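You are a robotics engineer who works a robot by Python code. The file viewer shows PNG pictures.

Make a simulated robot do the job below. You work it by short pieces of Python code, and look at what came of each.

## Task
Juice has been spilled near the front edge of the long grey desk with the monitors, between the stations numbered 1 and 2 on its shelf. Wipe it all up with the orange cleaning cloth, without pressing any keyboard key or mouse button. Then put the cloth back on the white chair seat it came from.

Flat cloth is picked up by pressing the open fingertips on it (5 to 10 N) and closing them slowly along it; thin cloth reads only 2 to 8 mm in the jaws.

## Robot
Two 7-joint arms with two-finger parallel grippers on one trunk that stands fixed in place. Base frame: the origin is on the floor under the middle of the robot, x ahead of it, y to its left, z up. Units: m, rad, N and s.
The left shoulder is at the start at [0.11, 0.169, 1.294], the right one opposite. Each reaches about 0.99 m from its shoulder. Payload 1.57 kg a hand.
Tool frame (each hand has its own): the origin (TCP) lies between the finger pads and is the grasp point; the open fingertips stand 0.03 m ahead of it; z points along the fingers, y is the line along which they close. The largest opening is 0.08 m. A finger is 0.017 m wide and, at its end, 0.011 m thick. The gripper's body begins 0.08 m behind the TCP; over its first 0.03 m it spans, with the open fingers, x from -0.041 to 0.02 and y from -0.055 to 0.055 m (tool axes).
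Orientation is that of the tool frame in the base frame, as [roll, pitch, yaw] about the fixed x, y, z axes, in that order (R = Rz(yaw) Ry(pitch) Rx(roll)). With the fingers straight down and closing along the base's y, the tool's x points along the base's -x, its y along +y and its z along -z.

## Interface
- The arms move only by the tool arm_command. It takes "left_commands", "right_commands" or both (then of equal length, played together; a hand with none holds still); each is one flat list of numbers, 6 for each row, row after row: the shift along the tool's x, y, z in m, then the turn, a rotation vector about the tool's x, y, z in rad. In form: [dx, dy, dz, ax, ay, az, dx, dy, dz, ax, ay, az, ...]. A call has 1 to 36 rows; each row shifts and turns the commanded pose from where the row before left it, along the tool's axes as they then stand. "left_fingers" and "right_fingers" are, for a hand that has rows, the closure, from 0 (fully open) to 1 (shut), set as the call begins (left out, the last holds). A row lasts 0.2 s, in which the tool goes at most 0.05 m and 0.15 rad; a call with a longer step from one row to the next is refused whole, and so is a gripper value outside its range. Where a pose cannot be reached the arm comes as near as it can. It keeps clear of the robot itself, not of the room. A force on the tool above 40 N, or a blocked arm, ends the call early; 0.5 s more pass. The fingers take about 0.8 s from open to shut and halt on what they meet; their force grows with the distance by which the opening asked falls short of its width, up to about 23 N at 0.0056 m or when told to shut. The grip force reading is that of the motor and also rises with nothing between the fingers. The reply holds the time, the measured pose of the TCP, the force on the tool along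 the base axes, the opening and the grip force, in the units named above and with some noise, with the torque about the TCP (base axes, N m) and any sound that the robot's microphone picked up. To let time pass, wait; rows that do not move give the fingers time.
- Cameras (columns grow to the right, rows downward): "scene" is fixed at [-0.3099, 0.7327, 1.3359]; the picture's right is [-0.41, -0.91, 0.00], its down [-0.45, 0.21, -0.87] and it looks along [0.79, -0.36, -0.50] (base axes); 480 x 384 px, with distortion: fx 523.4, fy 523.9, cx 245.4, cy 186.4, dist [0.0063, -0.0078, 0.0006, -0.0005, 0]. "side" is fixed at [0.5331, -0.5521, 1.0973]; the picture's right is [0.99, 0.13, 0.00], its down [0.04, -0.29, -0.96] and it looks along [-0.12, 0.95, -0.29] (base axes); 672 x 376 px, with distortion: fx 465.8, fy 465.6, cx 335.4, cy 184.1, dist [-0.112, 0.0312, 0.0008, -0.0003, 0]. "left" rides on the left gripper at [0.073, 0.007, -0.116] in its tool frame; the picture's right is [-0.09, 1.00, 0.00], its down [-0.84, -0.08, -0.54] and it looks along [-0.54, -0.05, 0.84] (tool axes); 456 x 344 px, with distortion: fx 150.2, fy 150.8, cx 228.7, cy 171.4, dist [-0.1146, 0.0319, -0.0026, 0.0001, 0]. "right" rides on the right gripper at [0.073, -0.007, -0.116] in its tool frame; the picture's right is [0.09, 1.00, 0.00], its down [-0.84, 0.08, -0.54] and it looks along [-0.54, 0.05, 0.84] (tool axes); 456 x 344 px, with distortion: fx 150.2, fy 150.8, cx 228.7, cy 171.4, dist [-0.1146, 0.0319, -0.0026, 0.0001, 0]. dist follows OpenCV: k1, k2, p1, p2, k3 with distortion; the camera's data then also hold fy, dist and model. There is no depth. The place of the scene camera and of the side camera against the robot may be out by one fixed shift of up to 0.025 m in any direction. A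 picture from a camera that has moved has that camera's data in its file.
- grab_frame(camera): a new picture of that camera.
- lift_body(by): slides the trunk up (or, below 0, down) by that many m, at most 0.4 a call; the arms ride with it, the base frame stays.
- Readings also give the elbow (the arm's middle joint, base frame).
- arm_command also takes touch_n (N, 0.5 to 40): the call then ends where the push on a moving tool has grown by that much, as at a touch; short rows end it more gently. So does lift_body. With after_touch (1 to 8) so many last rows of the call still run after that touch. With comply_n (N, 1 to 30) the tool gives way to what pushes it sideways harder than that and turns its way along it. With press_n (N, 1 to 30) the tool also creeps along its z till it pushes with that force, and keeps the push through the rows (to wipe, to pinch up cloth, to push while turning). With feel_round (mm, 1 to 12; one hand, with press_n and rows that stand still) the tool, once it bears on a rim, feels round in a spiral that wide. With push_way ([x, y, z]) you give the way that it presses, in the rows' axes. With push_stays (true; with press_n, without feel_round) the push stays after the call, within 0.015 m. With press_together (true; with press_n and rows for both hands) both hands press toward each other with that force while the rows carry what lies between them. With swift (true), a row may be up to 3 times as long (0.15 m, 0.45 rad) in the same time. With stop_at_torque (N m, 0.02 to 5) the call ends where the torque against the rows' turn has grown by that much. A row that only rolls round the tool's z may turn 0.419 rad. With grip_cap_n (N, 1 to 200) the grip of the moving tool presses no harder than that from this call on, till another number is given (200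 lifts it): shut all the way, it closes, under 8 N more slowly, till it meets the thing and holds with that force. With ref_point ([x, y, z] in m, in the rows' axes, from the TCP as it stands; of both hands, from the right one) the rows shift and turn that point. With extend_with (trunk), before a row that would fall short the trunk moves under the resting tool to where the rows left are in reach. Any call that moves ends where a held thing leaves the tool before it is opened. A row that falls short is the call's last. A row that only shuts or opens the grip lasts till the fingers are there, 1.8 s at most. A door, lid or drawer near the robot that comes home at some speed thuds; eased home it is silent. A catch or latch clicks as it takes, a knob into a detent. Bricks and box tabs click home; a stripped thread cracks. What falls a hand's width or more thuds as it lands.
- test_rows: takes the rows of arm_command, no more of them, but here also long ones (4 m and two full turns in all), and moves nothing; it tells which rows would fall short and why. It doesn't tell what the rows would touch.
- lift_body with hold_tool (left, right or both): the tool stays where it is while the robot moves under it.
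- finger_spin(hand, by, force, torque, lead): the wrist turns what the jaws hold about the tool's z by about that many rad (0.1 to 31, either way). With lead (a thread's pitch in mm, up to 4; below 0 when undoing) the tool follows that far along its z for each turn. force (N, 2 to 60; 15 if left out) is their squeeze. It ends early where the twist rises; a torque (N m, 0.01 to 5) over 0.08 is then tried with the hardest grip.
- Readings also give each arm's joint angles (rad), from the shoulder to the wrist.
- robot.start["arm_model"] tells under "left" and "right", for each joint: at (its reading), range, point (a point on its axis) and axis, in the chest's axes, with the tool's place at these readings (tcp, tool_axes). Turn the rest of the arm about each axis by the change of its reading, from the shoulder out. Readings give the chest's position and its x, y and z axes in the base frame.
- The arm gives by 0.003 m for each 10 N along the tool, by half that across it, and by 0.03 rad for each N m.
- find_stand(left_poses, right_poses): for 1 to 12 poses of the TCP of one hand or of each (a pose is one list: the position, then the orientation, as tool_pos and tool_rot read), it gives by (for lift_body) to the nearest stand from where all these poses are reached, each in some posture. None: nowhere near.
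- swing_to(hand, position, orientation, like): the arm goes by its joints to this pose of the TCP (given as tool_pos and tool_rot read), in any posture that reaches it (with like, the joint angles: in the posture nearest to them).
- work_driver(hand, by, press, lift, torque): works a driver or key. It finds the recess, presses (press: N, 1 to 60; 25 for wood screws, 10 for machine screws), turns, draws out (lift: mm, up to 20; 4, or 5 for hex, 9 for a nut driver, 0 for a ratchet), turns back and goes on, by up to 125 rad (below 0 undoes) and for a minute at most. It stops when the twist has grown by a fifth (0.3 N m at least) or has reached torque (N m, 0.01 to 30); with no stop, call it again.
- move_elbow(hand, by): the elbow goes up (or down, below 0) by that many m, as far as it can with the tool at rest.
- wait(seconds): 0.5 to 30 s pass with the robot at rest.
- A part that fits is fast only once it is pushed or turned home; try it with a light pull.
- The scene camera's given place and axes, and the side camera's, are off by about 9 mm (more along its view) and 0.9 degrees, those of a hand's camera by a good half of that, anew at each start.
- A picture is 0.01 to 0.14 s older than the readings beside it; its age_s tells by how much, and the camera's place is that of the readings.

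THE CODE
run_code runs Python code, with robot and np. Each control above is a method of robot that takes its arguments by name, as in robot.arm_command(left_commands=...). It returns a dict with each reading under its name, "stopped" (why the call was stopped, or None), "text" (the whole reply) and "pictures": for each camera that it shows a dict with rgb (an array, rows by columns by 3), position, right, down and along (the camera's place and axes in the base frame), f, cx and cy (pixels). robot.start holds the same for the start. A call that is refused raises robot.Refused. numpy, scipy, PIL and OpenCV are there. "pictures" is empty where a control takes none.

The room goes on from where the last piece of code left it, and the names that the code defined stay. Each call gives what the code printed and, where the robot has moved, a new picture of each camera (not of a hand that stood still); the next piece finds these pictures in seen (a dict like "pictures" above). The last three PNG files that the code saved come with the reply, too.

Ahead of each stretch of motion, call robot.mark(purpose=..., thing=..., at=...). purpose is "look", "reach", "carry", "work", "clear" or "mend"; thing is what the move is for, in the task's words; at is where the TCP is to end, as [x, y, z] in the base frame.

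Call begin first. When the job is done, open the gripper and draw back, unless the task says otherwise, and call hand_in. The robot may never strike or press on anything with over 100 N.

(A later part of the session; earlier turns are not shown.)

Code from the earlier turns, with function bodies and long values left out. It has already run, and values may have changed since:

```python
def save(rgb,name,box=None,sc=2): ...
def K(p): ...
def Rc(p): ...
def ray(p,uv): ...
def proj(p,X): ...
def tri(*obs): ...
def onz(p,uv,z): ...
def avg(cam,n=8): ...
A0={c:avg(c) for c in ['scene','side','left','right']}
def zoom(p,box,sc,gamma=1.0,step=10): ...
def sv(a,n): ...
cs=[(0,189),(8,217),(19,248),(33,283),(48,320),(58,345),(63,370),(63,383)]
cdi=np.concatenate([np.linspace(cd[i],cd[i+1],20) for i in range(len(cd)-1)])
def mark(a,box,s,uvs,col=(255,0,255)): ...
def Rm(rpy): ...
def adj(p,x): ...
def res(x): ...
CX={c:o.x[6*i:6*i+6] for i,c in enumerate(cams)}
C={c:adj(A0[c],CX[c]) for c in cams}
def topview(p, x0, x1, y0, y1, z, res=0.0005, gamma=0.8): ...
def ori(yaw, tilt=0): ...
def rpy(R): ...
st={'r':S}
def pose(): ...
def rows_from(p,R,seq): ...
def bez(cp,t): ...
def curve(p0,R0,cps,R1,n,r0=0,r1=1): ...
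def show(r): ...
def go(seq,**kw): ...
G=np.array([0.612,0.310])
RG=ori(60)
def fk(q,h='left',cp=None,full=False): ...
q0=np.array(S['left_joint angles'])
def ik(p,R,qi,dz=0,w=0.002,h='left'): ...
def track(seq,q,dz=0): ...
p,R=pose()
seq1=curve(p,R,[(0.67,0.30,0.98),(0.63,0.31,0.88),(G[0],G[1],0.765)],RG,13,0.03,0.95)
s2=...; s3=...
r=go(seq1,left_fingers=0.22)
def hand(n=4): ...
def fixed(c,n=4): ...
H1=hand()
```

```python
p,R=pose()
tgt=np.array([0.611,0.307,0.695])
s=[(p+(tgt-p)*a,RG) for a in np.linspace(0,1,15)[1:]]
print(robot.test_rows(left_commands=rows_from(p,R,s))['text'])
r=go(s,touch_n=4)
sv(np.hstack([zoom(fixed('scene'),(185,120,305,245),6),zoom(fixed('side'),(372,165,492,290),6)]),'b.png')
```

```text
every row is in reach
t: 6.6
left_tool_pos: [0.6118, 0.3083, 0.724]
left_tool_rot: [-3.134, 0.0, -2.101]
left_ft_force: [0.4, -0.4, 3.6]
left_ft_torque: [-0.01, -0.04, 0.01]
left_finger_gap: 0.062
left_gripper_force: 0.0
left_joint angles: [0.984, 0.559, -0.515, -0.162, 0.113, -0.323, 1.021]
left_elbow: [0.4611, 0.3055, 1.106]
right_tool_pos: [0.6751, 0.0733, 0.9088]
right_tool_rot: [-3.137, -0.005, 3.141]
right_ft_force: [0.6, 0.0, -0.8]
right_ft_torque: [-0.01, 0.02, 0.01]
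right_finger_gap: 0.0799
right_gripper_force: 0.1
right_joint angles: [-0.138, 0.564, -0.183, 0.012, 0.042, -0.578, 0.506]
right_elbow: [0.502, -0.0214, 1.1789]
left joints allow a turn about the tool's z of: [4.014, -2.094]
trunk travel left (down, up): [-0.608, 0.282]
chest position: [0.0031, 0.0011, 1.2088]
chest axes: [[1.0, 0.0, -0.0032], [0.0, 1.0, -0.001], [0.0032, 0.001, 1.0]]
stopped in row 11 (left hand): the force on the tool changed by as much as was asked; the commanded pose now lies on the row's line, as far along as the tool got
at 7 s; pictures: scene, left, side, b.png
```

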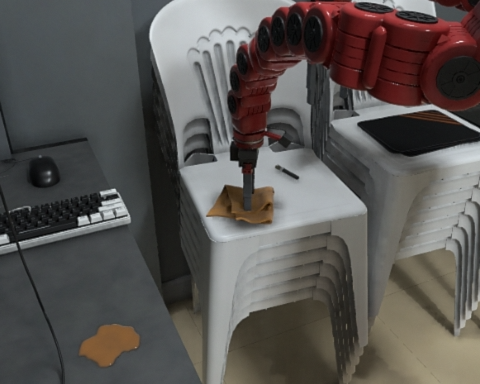

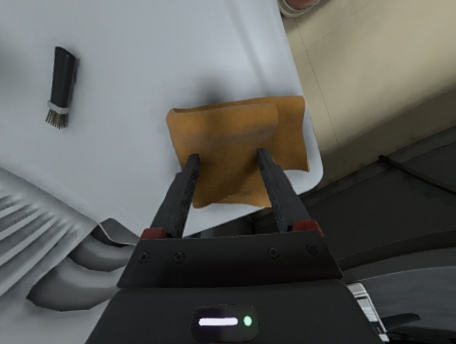

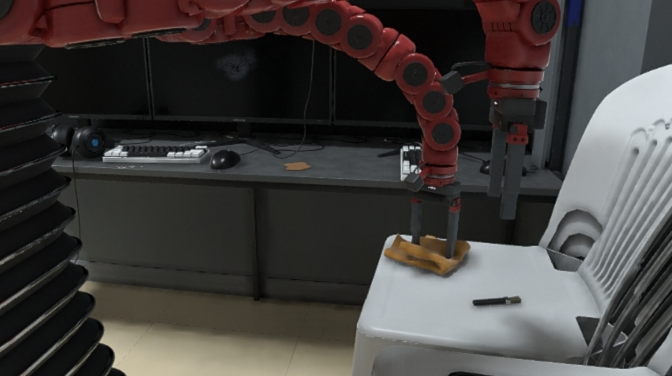

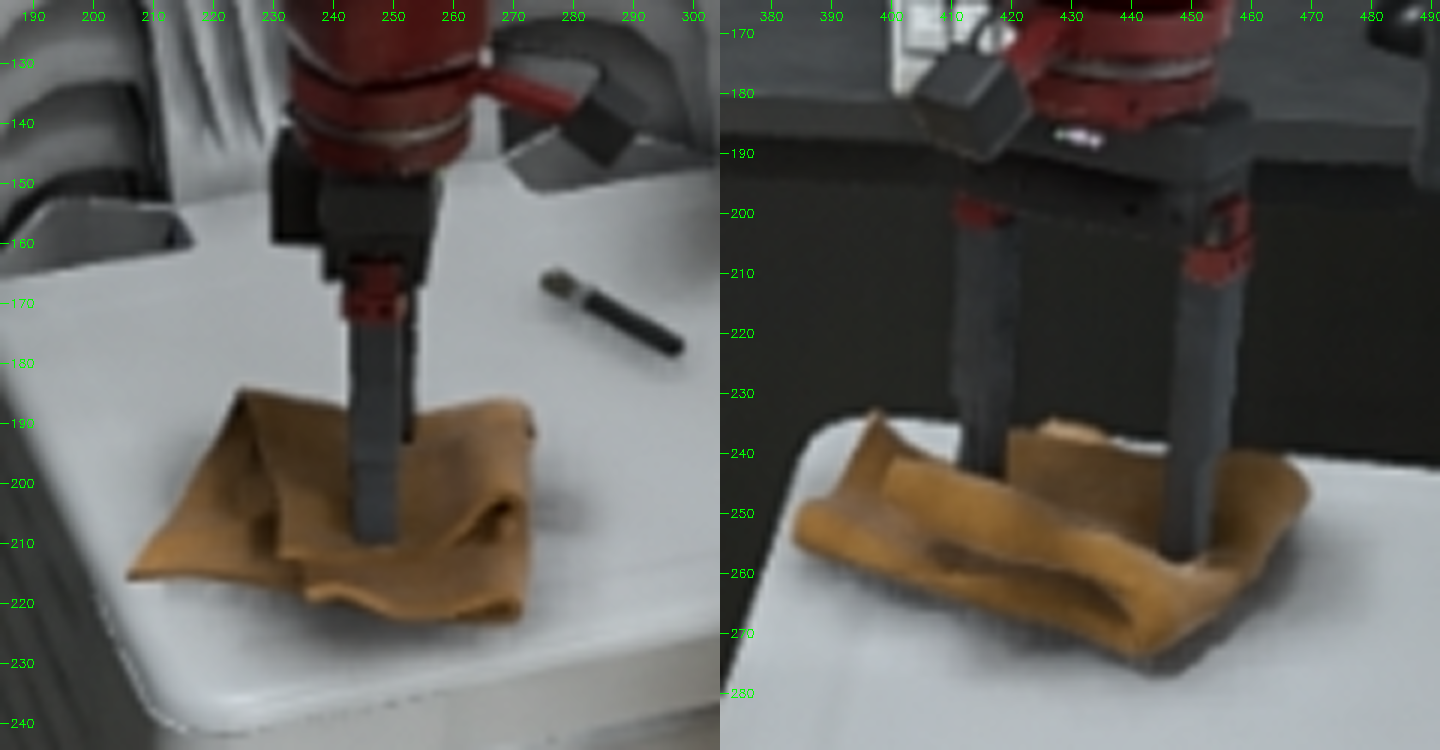

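```python
def brief(r): print(r['t'],r['stopped'],r['left_tool_pos'],r['left_tool_rot'],'F',r['left_ft_force'],'T',r['left_ft_torque'],'gap',r['left_finger_gap'],r['left_gripper_force'])
def cmd(rows,**kw):
    r=robot.arm_command(left_commands=[float(v) for v in rows],**kw);st['r']=r;brief(r);return r
r=cmd([0]*6*3,press_n=8)
r=cmd([0]*6*8,press_n=8,left_fingers=1,grip_cap_n=7.5)
r=cmd([0]*6*5,press_n=7,left_fingers=1,grip_cap_n=200)
print(r['text'])
sv(np.hstack([zoom(fixed('scene'),(185,120,305,245),6),zoom(fixed('side'),(372,165,492,290),6)]),'b.png')
sv(zoom(hand(),(130,60,330,250),5,0.7),'c.png')
```

```text
7.3 None [0.6122, 0.3087, 0.7223] [-3.134, 0.0, -2.099] F [0.8, 0.3, 5.2] T [-0.06, -0.1, 0.03] gap 0.0619 0.1
12.5 None [0.6121, 0.3075, 0.7211] [-3.134, -0.004, -2.094] F [1.4, -0.5, 8.8] T [-0.06, -0.08, 0.02] gap 0.0233 6.4
13.7 None [0.6121, 0.3074, 0.7216] [-3.136, 0.003, -2.092] F [0.8, -0.3, 7.7] T [-0.07, -0.07, 0.02] gap 0.0175 22.7
t: 13.7
left_tool_pos: [0.6121, 0.3074, 0.7216]
left_tool_rot: [-3.136, 0.003, -2.092]
left_ft_force: [0.8, -0.3, 7.7]
left_mean force: [0.63, -0.15, 8.53]
left_ft_torque: [-0.07, -0.07, 0.02]
left_finger_gap: 0.0175
left_gripper_force: 22.7
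left_joint angles: [0.969, 0.559, -0.506, -0.166, 0.11, -0.319, 1.026]
left_elbow: [0.4634, 0.3067, 1.1032]
right_tool_pos: [0.6748, 0.0729, 0.9092]
right_tool_rot: [-3.137, -0.003, 3.141]
right_ft_force: [-0.8, -0.3, 0.5]
right_mean force: [-0.16, 0.04, -0.08]
right_ft_torque: [0.0, 0.03, 0.0]
right_finger_gap: 0.0799
right_gripper_force: 0.0
right_joint angles: [-0.138, 0.564, -0.182, 0.012, 0.042, -0.578, 0.506]
right_elbow: [0.502, -0.0214, 1.1789]
left joints allow a turn about the tool's z of: [4.014, -2.094]
trunk travel left (down, up): [-0.608, 0.282]
chest position: [0.0032, 0.0008, 1.2086]
chest axes: [[1.0, 0.0, -0.0027], [0.0, 1.0, -0.0007], [0.0027, 0.0007, 1.0]]
at 14 s; pictures: scene, left, side, b.png, c.png
```

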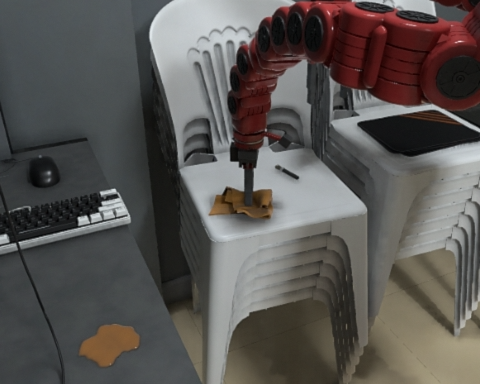

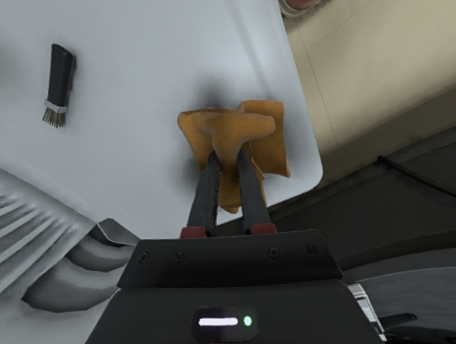

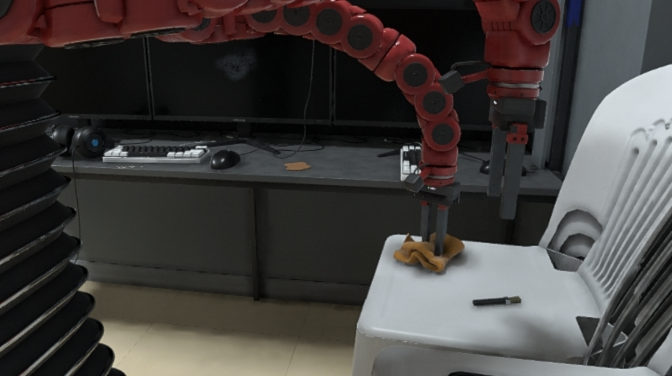

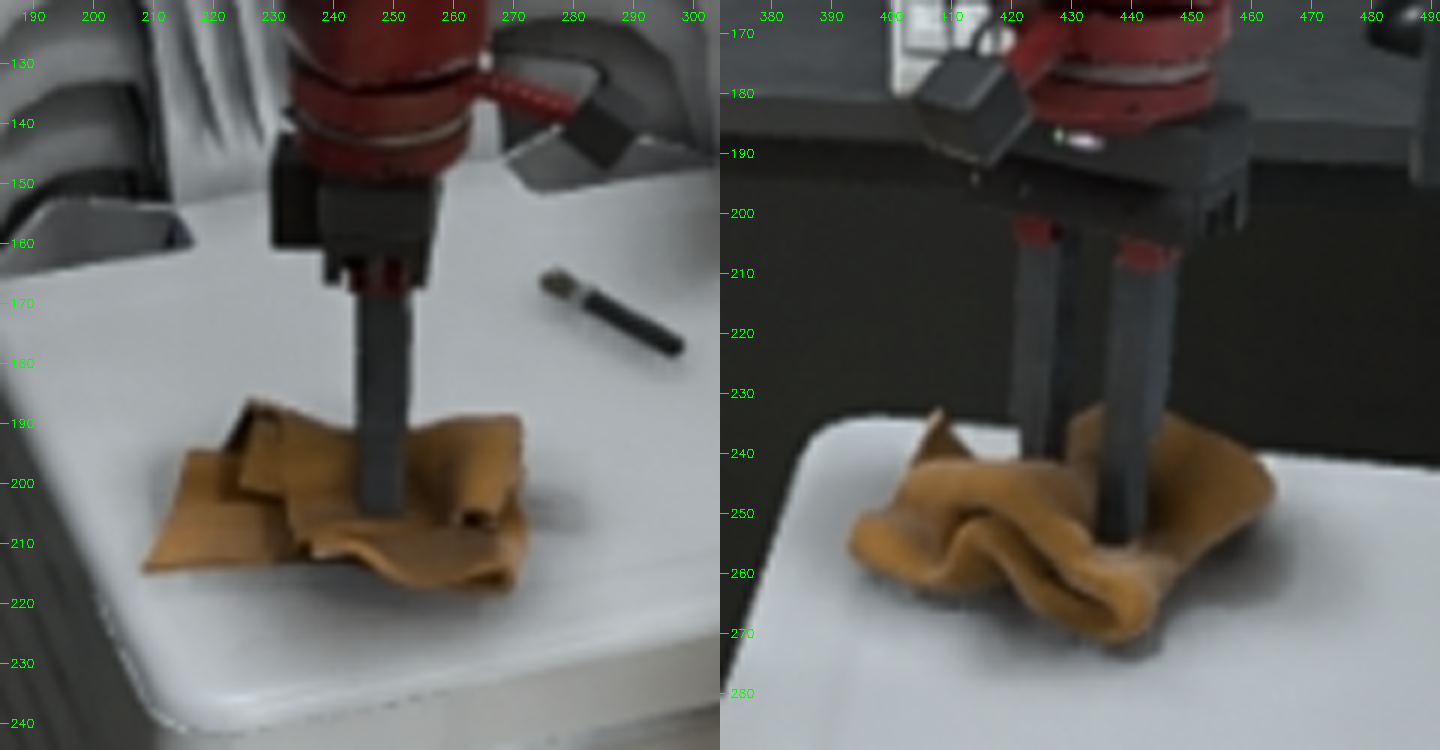

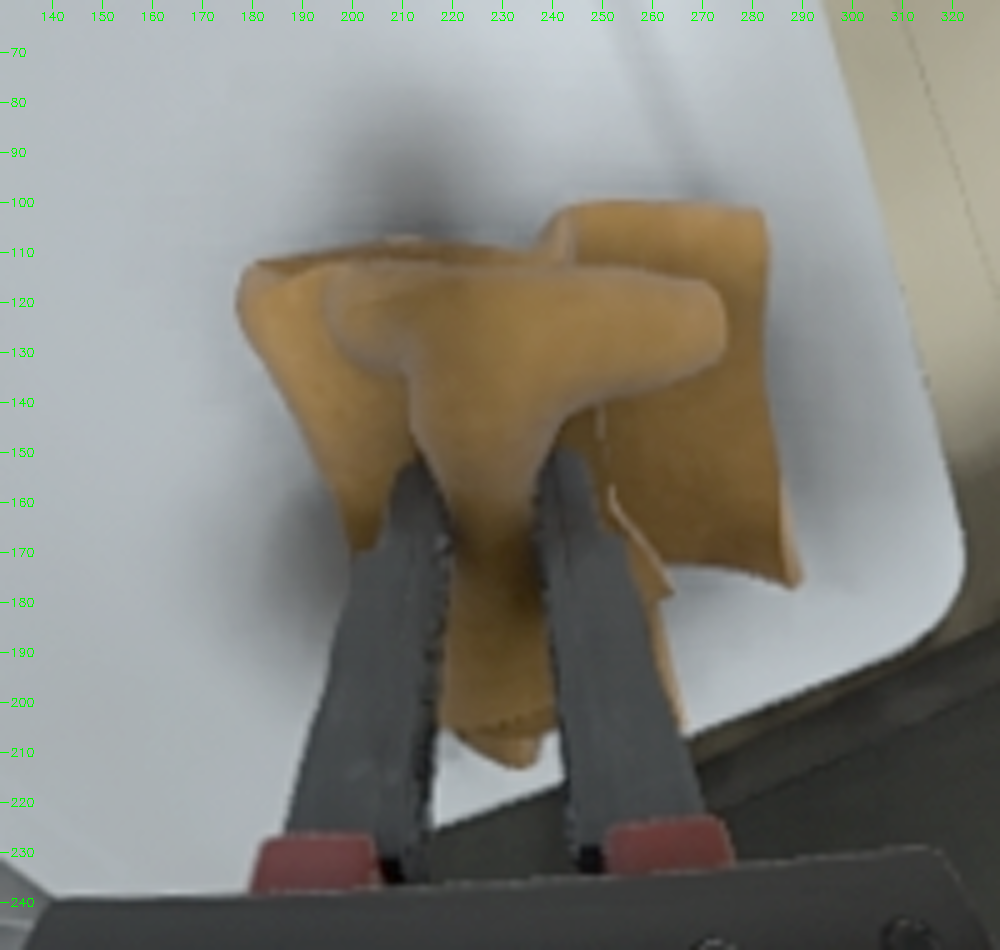

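```python
p,R=pose();PG=p.copy()
def T(seq):
    p,R=pose();return robot.test_rows(left_commands=rows_from(p,R,seq))['text'].replace('left hand would fall short: ','').split('; another')[0].split('; with ext')[0]
def tipp(x,y,z,R): return (np.array([x,y,z])-0.03*R[:,2],R)
for dz in (0,0.05,0.1,0.14):
  for tilt in (0,7,12):
    Rw=ori(90,tilt);d=np.array([0,0,dz])
    s2=curve(p,R,[(0.62,0.31,0.92-dz),(0.55,0.52,0.92-dz),(0.34,0.68,0.87-dz)],Rw,12,0.2,1)
    s3=[tipp(a[0],a[1],a[2]-dz,Rw) for a in [(0.34,0.68,0.8),(0.34,0.68,0.755),(0.27,0.68,0.755),(0.2,0.68,0.755),(0.2,0.645,0.755),(0.26,0.645,0.755),(0.33,0.645,0.755),(0.33,0.72,0.755),(0.27,0.72,0.755),(0.2,0.72,0.755)]]
    print(dz,tilt,T(s2+s3))
for tilt in (0,7,12):
    Rw=ori(90,tilt)
    print(tilt,robot.find_stand(left_poses=[list(map(float,tipp(x,y,0.755,Rw)[0]))+rpy(Rw) for x in (0.21,0.33) for y in (0.65,0.72)])['by'])
```

```text
0 0 row 4, 5, 6, 7, 8, 9, 10, 11, 12, 13, 14, 15, 16, 17, 18, 19, 20 (row 4: joint 3, 6 at its end (1 is at the shoulder); short by 0.026 m and 0.035 rad
0 7 row 4, 5, 6, 7, 8, 9, 10, 11, 12, 13, 14, 15, 16, 17, 18, 19, 20 (row 4: joint 3, 6 at its end (1 is at the shoulder); short by 0.027 m and 0.035 rad
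0 12 row 4, 5, 6, 7, 8, 9, 10, 11, 12, 13 (row 4: joint 3, 6 at its end (1 is at the shoulder); short by 0.028 m and 0.035 rad
0.05 0 row 20 (row 20: the arm can't take that pose from this posture; short by 0.003 m and 0.0 rad
0.05 7 row 5, 6 (row 5: joint 3, 6 at its end (1 is at the shoulder); short by 0.009 m and 0.017 rad
0.05 12 row 5 (row 5: joint 3, 6 at its end (1 is at the shoulder); short by 0.009 m and 0.017 rad
0.1 0 row 20, 21 (row 20: the arm can't take that pose from this posture; short by 0.023 m and 0.0 rad
0.1 7 every row is in reach
0.1 12 every row is in reach
0.14 0 row 14, 20, 21, 22 (row 14: the arm can't take that pose from this posture; short by 0.005 m and 0.0 rad; the last pose is in reach with the trunk moved by -0.05 m
0.14 7 row 20 (row 20: the arm can't take that pose from this posture; short by 0.008 m and 0.0 rad
0.14 12 every row is in reach
0 0.0
7 0.0
12 0.0
at 14 s; pictures: scene, side
```

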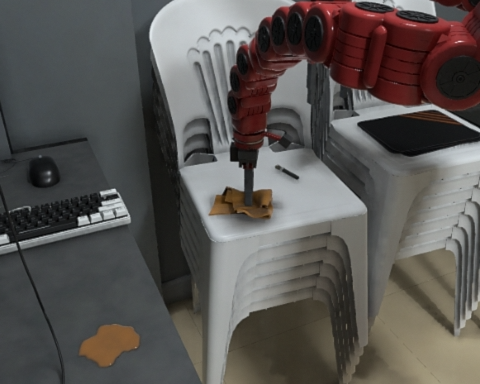

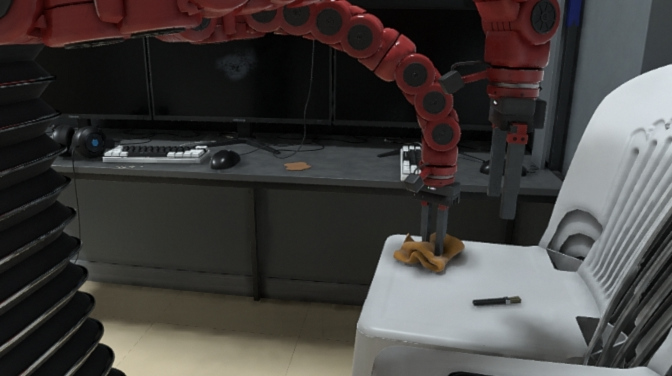

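```python
robot.mark(purpose='carry',thing='orange cleaning cloth to the spilled juice',at=[0.33,0.68,0.80])
r=robot.lift_body(by=0.1);st['r']=r;print(r['text'])
sv(np.hstack([zoom(fixed('scene'),(185,120,305,245),6),zoom(fixed('side'),(372,165,492,290),6)]),'b.png')
sv(zoom(hand(),(130,60,330,250),5,0.7),'c.png')
```

```text
t: 15.6
left_tool_pos: [0.6122, 0.3093, 0.8201]
left_tool_rot: [-3.138, 0.001, -2.092]
left_ft_force: [0.6, 0.6, -0.3]
left_ft_torque: [0.01, -0.02, 0.04]
left_finger_gap: 0.0171
left_gripper_force: 22.3
left_joint angles: [0.967, 0.555, -0.503, -0.166, 0.094, -0.319, 1.03]
left_elbow: [0.4571, 0.3028, 1.2026]
right_tool_pos: [0.676, 0.0729, 1.0083]
right_tool_rot: [-3.137, -0.005, 3.141]
right_ft_force: [0.2, 0.7, 0.8]
right_ft_torque: [0.04, 0.0, 0.01]
right_finger_gap: 0.0799
right_gripper_force: 0.2
right_joint angles: [-0.136, 0.56, -0.183, 0.017, 0.037, -0.579, 0.506]
right_elbow: [0.5026, -0.0211, 1.2779]
trunk travel left (down, up): [-0.708, 0.182]
chest position: [0.0048, 0.0012, 1.3098]
chest axes: [[1.0, 0.0, -0.0036], [0.0, 1.0, -0.0012], [0.0036, 0.0012, 1.0]]
at 17 s; pictures: scene, right, left, side, b.png, c.png
```

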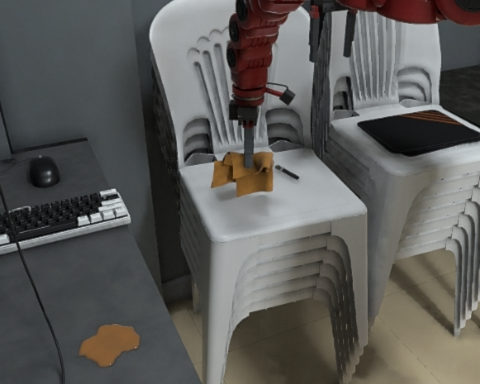

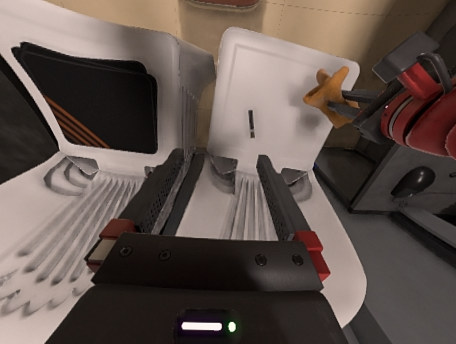

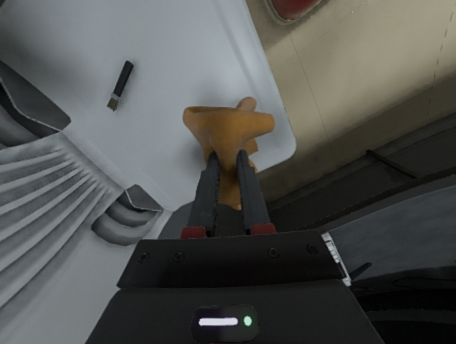

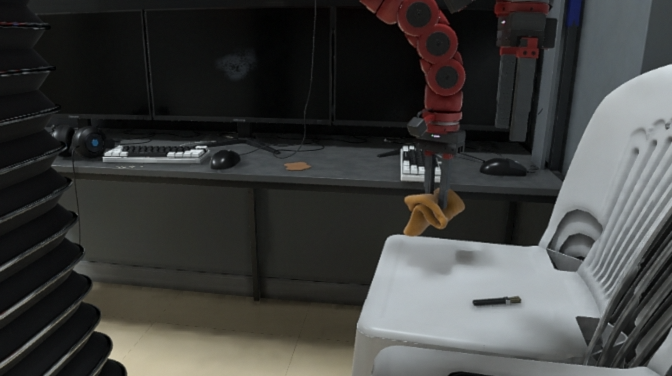

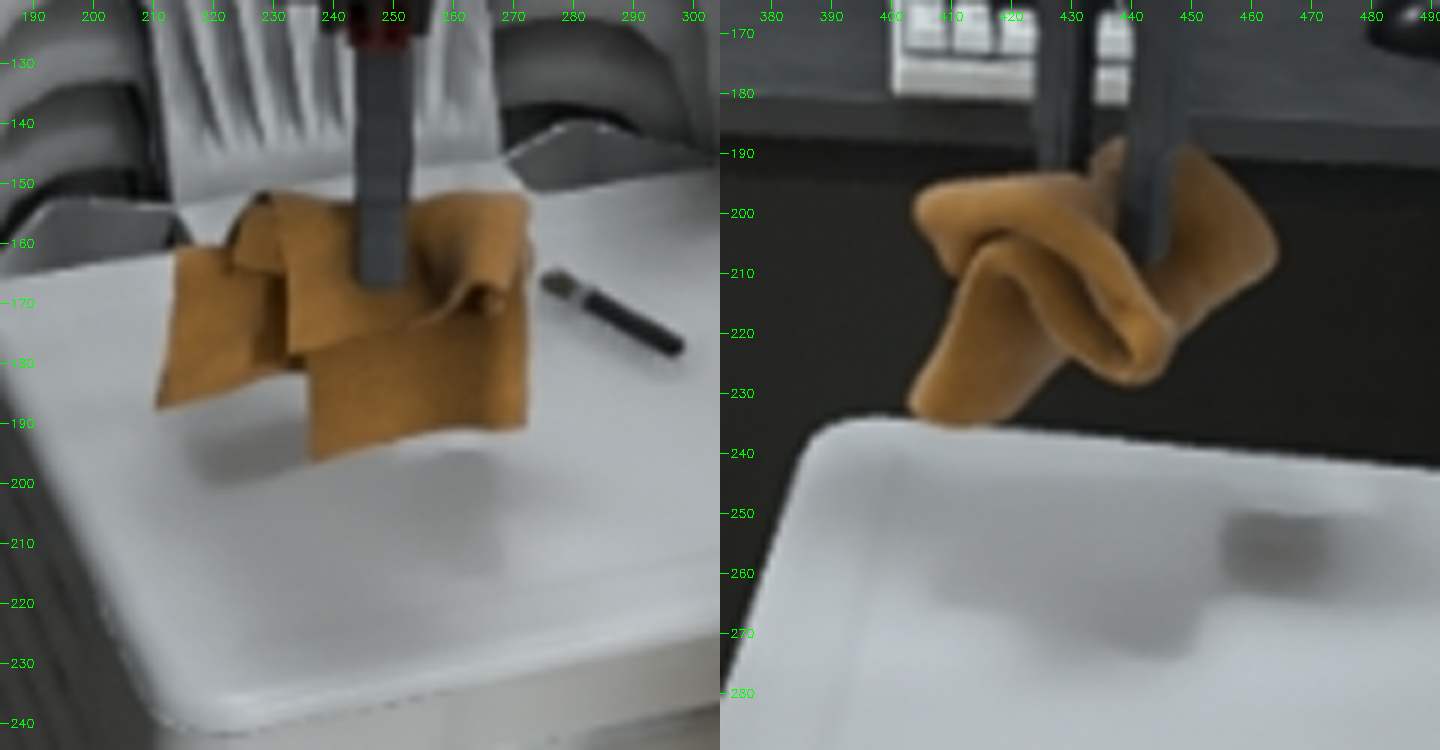

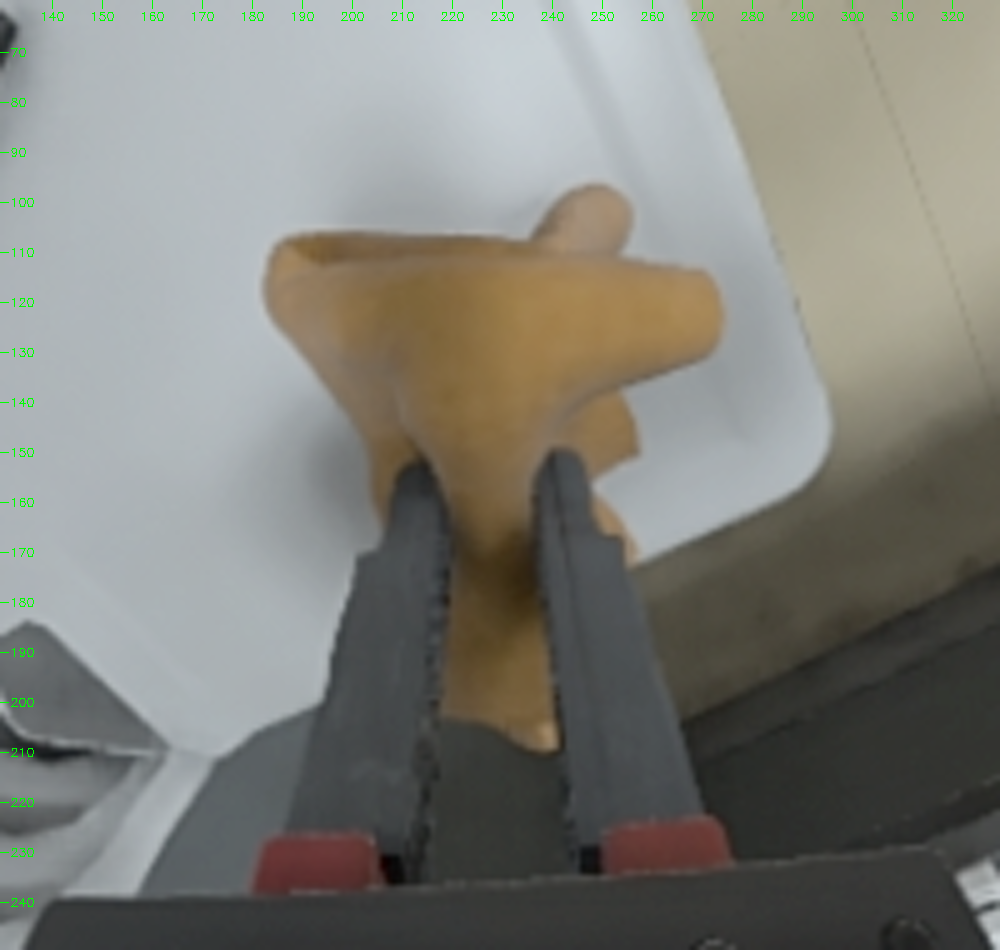

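```python
for u in cs:
    r=[tri((C['scene'],u),(C['side'],tuple(v))) for v in cdi]; i=int(np.argmin([x[1][0] for x in r])); print(u,r[i])
print([onz(C['side'],u,0.75) for u in [(210,167),(225,169),(239,162),(279,153),(281,158),(300,176.5)]])
sv(topview(C['scene'],0.12,0.6,0.55,0.85,0.75),'a.png')
p,R=pose();RW=ori(90,7)
s2=curve(p,R,[(0.60,0.36,0.89),(0.52,0.56,0.91),(0.33,0.665,0.90),(0.21,0.67,0.85)],RW,17,0.1,0.9)
print(T(s2));print(np.array([a for a,b in s2]).round(3))
```

```text
(0, 189) (array([0.2947, 0.7781, 1.0171]), [0.0008, 0.0008])
(8, 217) (array([0.2919, 0.7778, 0.9806]), [0.0006, 0.0006])
(19, 248) (array([0.2843, 0.7746, 0.938 ]), [0.0004, 0.0004])
(33, 283) (array([0.2736, 0.769 , 0.8877]), [0.0004, 0.0004])
(48, 320) (array([0.2726, 0.7626, 0.8205]), [0.0003, 0.0003])
(58, 345) (array([0.2565, 0.7578, 0.787 ]), [0.0, 0.0])
(63, 370) (array([0.2313, 0.7585, 0.7648]), [0.0001, 0.0001])
(63, 383) (array([0.2168, 0.762 , 0.7574]), [0.0002, 0.0002])
[array([0.024 , 0.6536, 0.75  ]), array([0.0734, 0.6392, 0.75  ]), array([0.0881, 0.7162, 0.75  ]), array([0.1779, 0.8374, 0.75  ]), array([0.1986, 0.7771, 0.75  ]), array([0.2925, 0.5955, 0.75  ])]
every row is in reach
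[[0.61  0.316 0.828]
 [0.603 0.337 0.845]
 [0.589 0.37  0.861]
 [0.572 0.403 0.873]
 [0.552 0.436 0.881]
 [0.529 0.468 0.887]
 [0.505 0.499 0.891]
 [0.478 0.528 0.893]
 [0.45  0.556 0.894]
 [0.419 0.581 0.893]
 [0.387 0.604 0.891]
 [0.354 0.625 0.887]
 [0.319 0.642 0.881]
 [0.282 0.656 0.873]
 [0.245 0.666 0.863]
 [0.22  0.669 0.854]
 [0.21  0.67  0.85 ]]
at 17 s; pictures: scene, side, a.png
```

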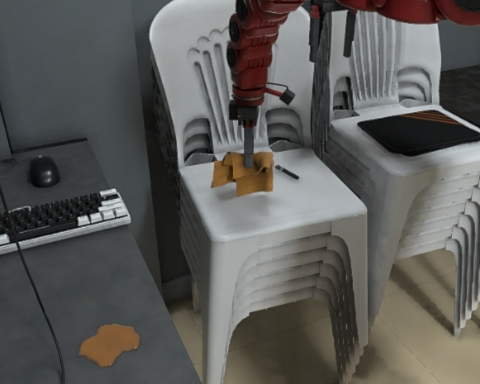

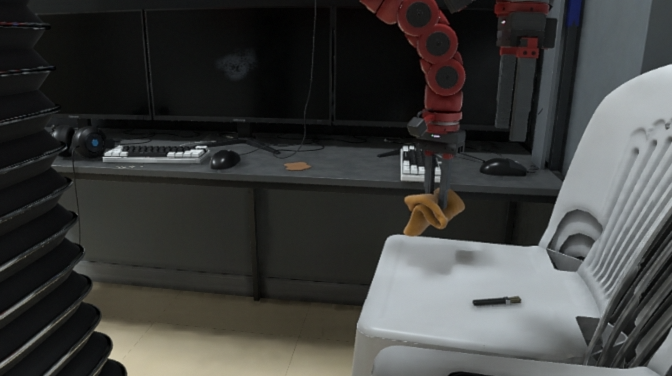

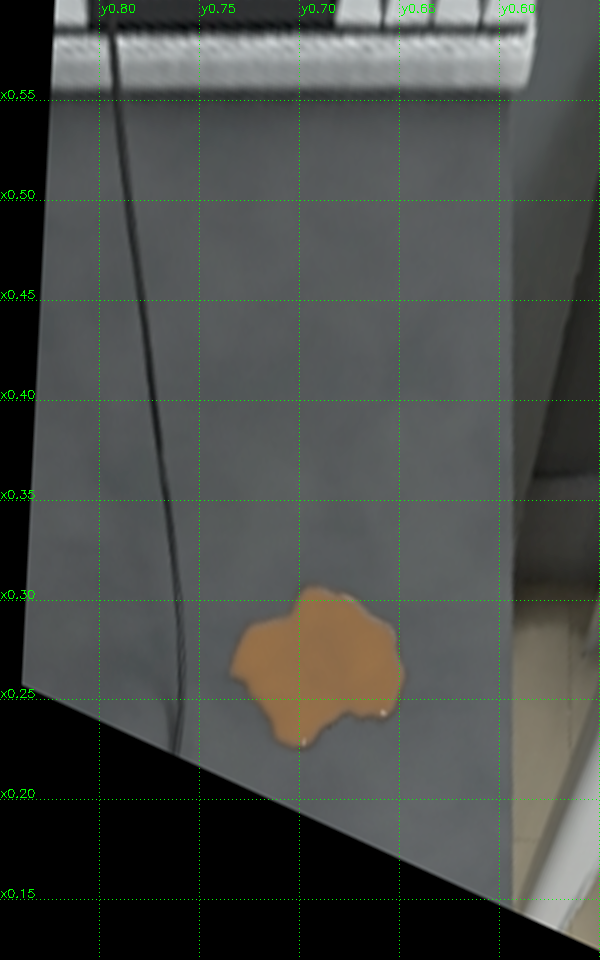

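```python
p,R=pose();RW=ori(90,3)
s2=curve(p,R,[(0.60,0.36,0.89),(0.52,0.56,0.91),(0.33,0.655,0.90),(0.195,0.665,0.85)],RW,17,0.1,0.9)
t=T(s2+[(np.array(a),RW) for a in [(0.21,0.68,0.785),(0.28,0.68,0.785),(0.36,0.68,0.785)]]);print(t)
if t.startswith('every'):
    robot.mark(purpose='carry',thing='orange cleaning cloth to the spilled juice',at=[0.21,0.68,0.79])
    r=go(s2)
    H2=hand();sc2=fixed('scene');sd2=fixed('side')
    sv(zoom(H2,(60,40,400,300),4,0.6,20),'a.png')
    sv(zoom(sd2,(200,60,360,200),7,0.6),'b.png')
    sv(topview(H2,0.0,0.45,0.55,0.9,0.75,gamma=0.6),'c.png')
```

```text
every row is in reach
t: 22.4
left_tool_pos: [0.1953, 0.6668, 0.8494]
left_tool_rot: [3.139, 0.049, -1.573]
left_ft_force: [-0.4, -1.1, 0.8]
left_ft_torque: [-0.04, -0.01, -0.19]
left_finger_gap: 0.0167
left_gripper_force: 20.9
left_joint angles: [1.948, 0.204, -0.504, 0.304, -0.848, -0.639, -0.054]
left_elbow: [0.2013, 0.4584, 1.0794]
right_tool_pos: [0.6753, 0.0741, 1.0084]
right_tool_rot: [-3.137, -0.005, 3.141]
right_ft_force: [-0.4, 0.4, -0.7]
right_ft_torque: [0.03, 0.02, 0.01]
right_finger_gap: 0.0799
right_gripper_force: 0.0
right_joint angles: [-0.143, 0.56, -0.178, 0.017, 0.037, -0.581, 0.503]
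right_elbow: [0.5008, -0.021, 1.2778]
left joints allow a turn about the tool's z of: [2.967, -2.967]
trunk travel left (down, up): [-0.708, 0.182]
chest position: [0.003, 0.0024, 1.3078]
chest axes: [[1.0, -0.0001, -0.0024], [0.0, 1.0, -0.0017], [0.0024, 0.0017, 1.0]]
at 23 s; pictures: scene, left, side, a.png, b.png, c.png
```

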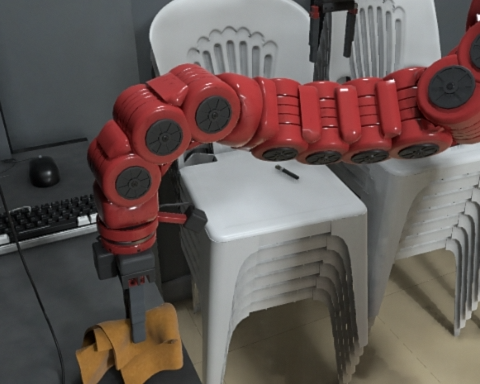

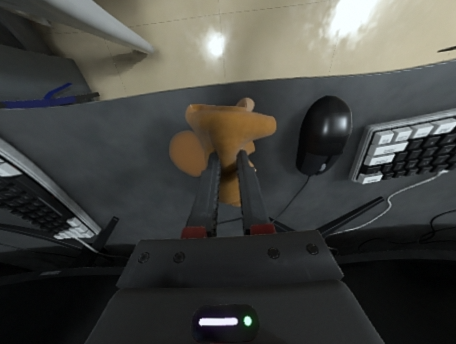

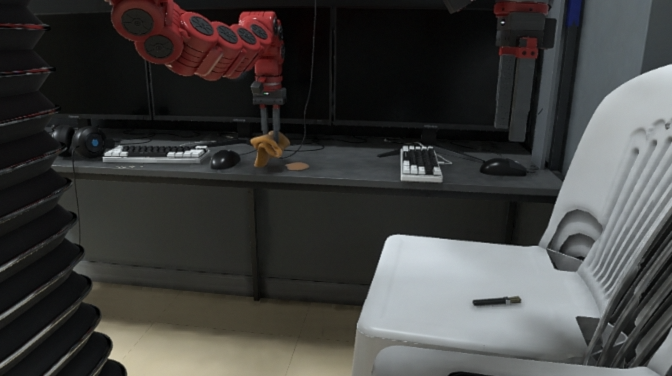

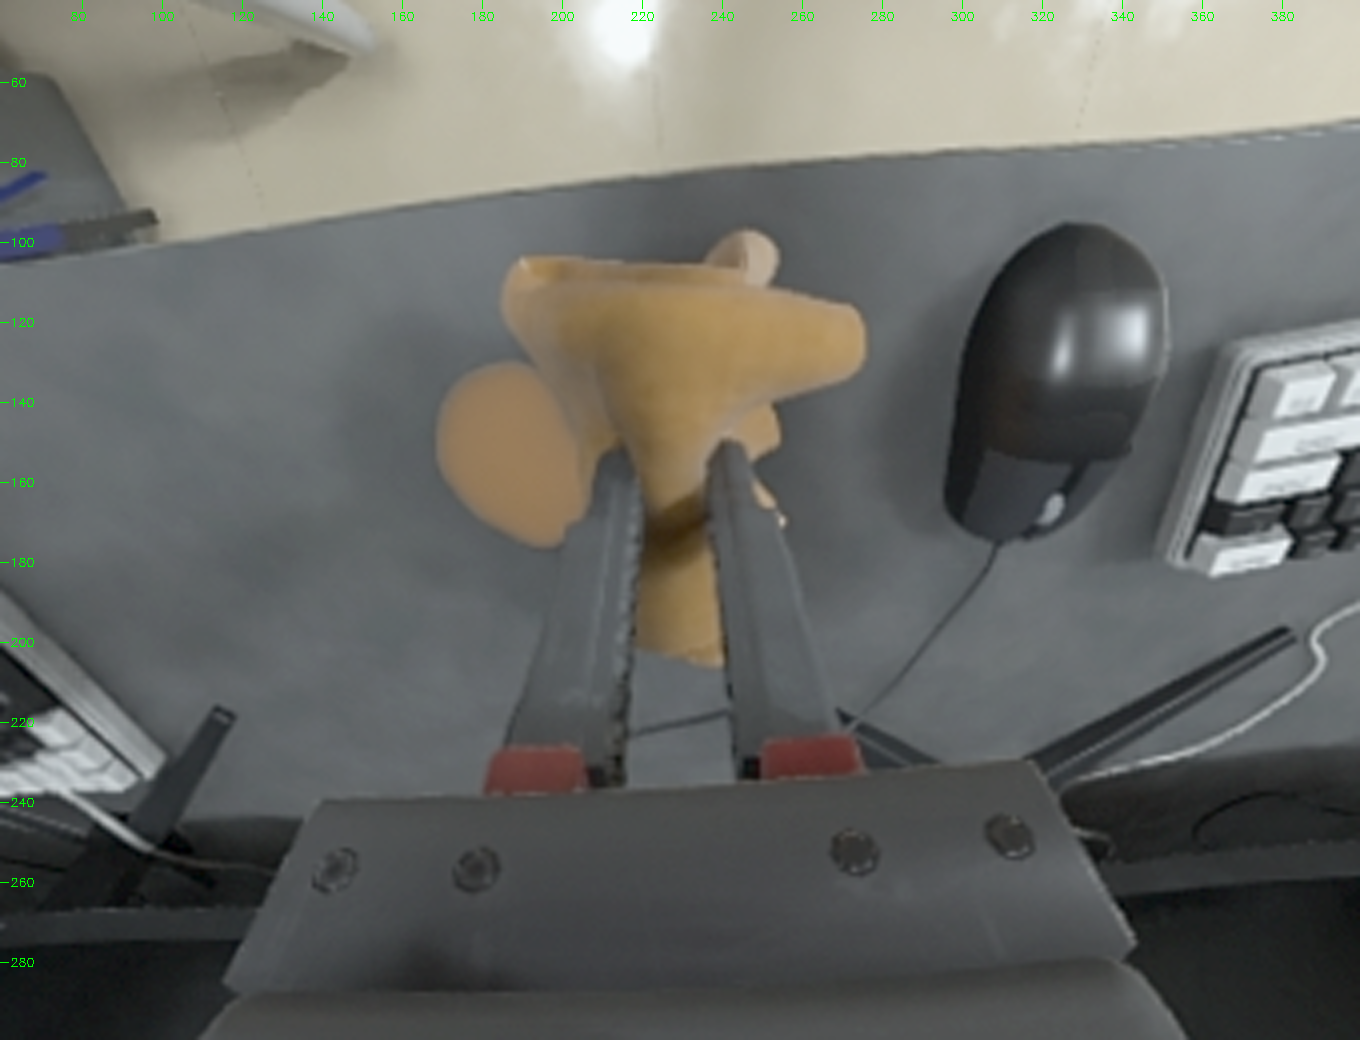

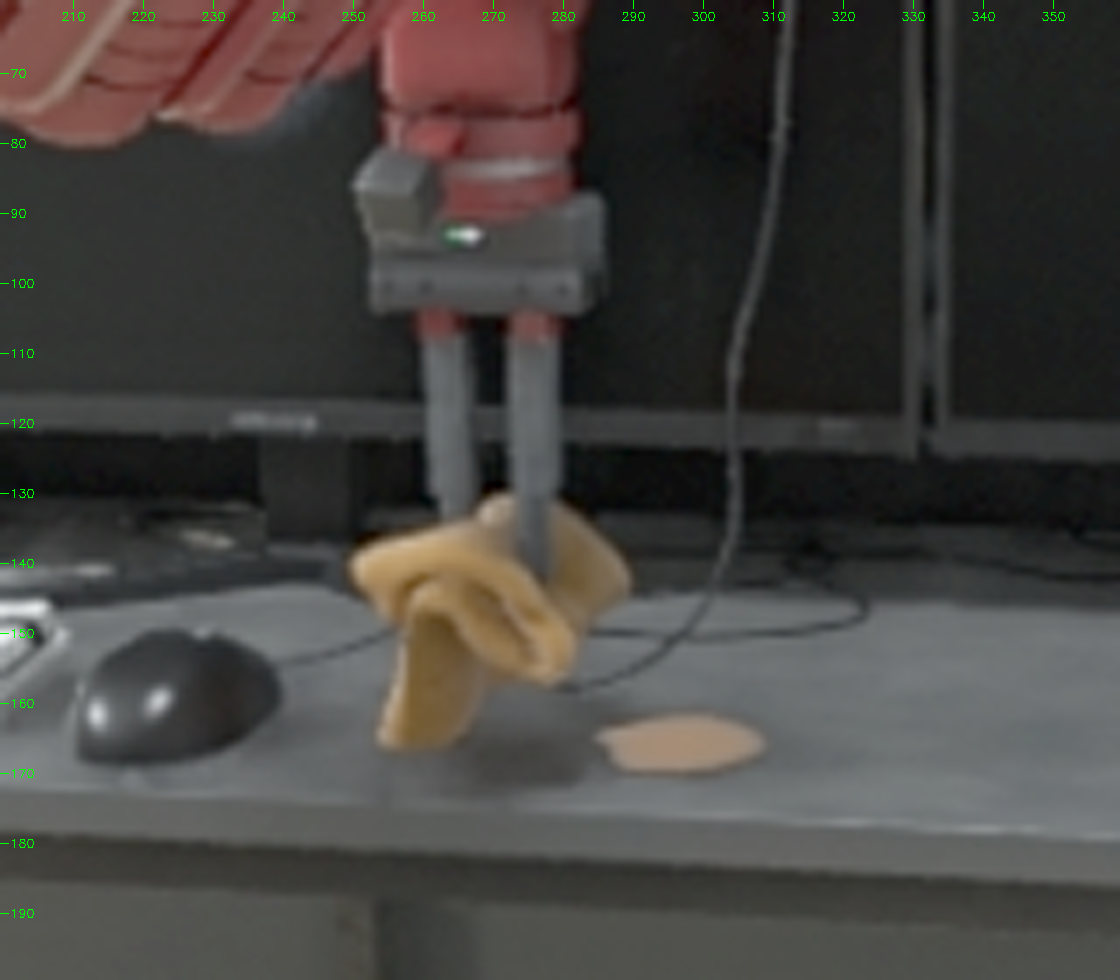

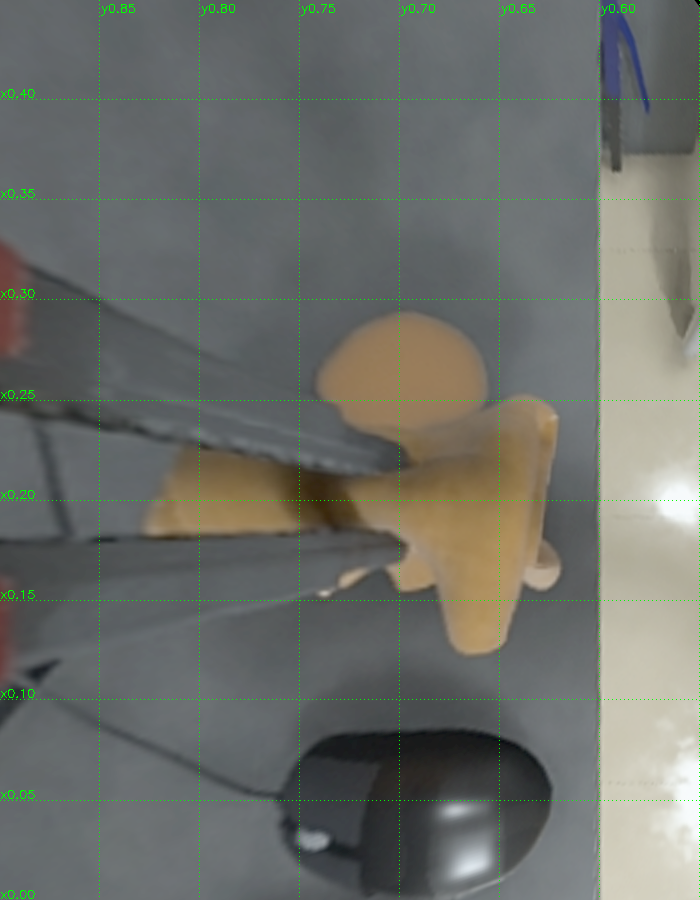

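```python
robot.mark(purpose='work',thing='wipe up the spilled juice with the cloth',at=[0.35,0.688,0.79])
p,R=pose()
cp=[p,(0.205,0.68,0.825),(0.235,0.687,0.80),(0.238,0.688,0.765)]
s=[(bez(cp,t),RW) for t in np.linspace(0,1,21)[1:]]
print(T(s))
r=go(s,touch_n=3.5)
def look():
    global H,sc2,sd2
    H=hand();sc2=fixed('scene');sd2=fixed('side')
    sv(zoom(H,(90,50,370,260),4,0.6,20),'a.png')
    sv(np.hstack([zoom(sd2,(230,100,370,200),6,0.6),zoom(sc2,(20,234,220,384),4,0.7,20)]),'b.png')
look()
```

```text
every row is in reach
t: 26.1
left_tool_pos: [0.2278, 0.6854, 0.8003]
left_tool_rot: [-3.141, 0.055, -1.571]
left_ft_force: [-0.8, 0.6, 2.4]
left_ft_torque: [0.03, -0.03, -0.13]
left_finger_gap: 0.0167
left_gripper_force: 20.6
left_joint angles: [1.967, 0.246, -0.449, 0.202, -0.637, -0.56, 0.183]
left_elbow: [0.1913, 0.4767, 1.0686]
right_tool_pos: [0.6752, 0.0741, 1.0083]
right_tool_rot: [-3.137, -0.005, 3.141]
right_ft_force: [0.0, 0.2, -0.3]
right_ft_torque: [0.02, -0.02, -0.03]
right_finger_gap: 0.0799
right_gripper_force: 0.1
right_joint angles: [-0.143, 0.56, -0.176, 0.017, 0.037, -0.581, 0.503]
right_elbow: [0.5008, -0.021, 1.2778]
left joints allow a turn about the tool's z of: [3.491, -2.793]
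trunk travel left (down, up): [-0.708, 0.182]
chest position: [0.0029, 0.0023, 1.3078]
chest axes: [[1.0, 0.0, -0.0024], [0.0, 1.0, -0.0016], [0.0024, 0.0016, 1.0]]
stopped in row 15 (left hand): the force on the tool changed by as much as was asked; the commanded pose now lies on the row's line, as far along as the tool got
at 26 s; pictures: scene, left, side, a.png, b.png
```

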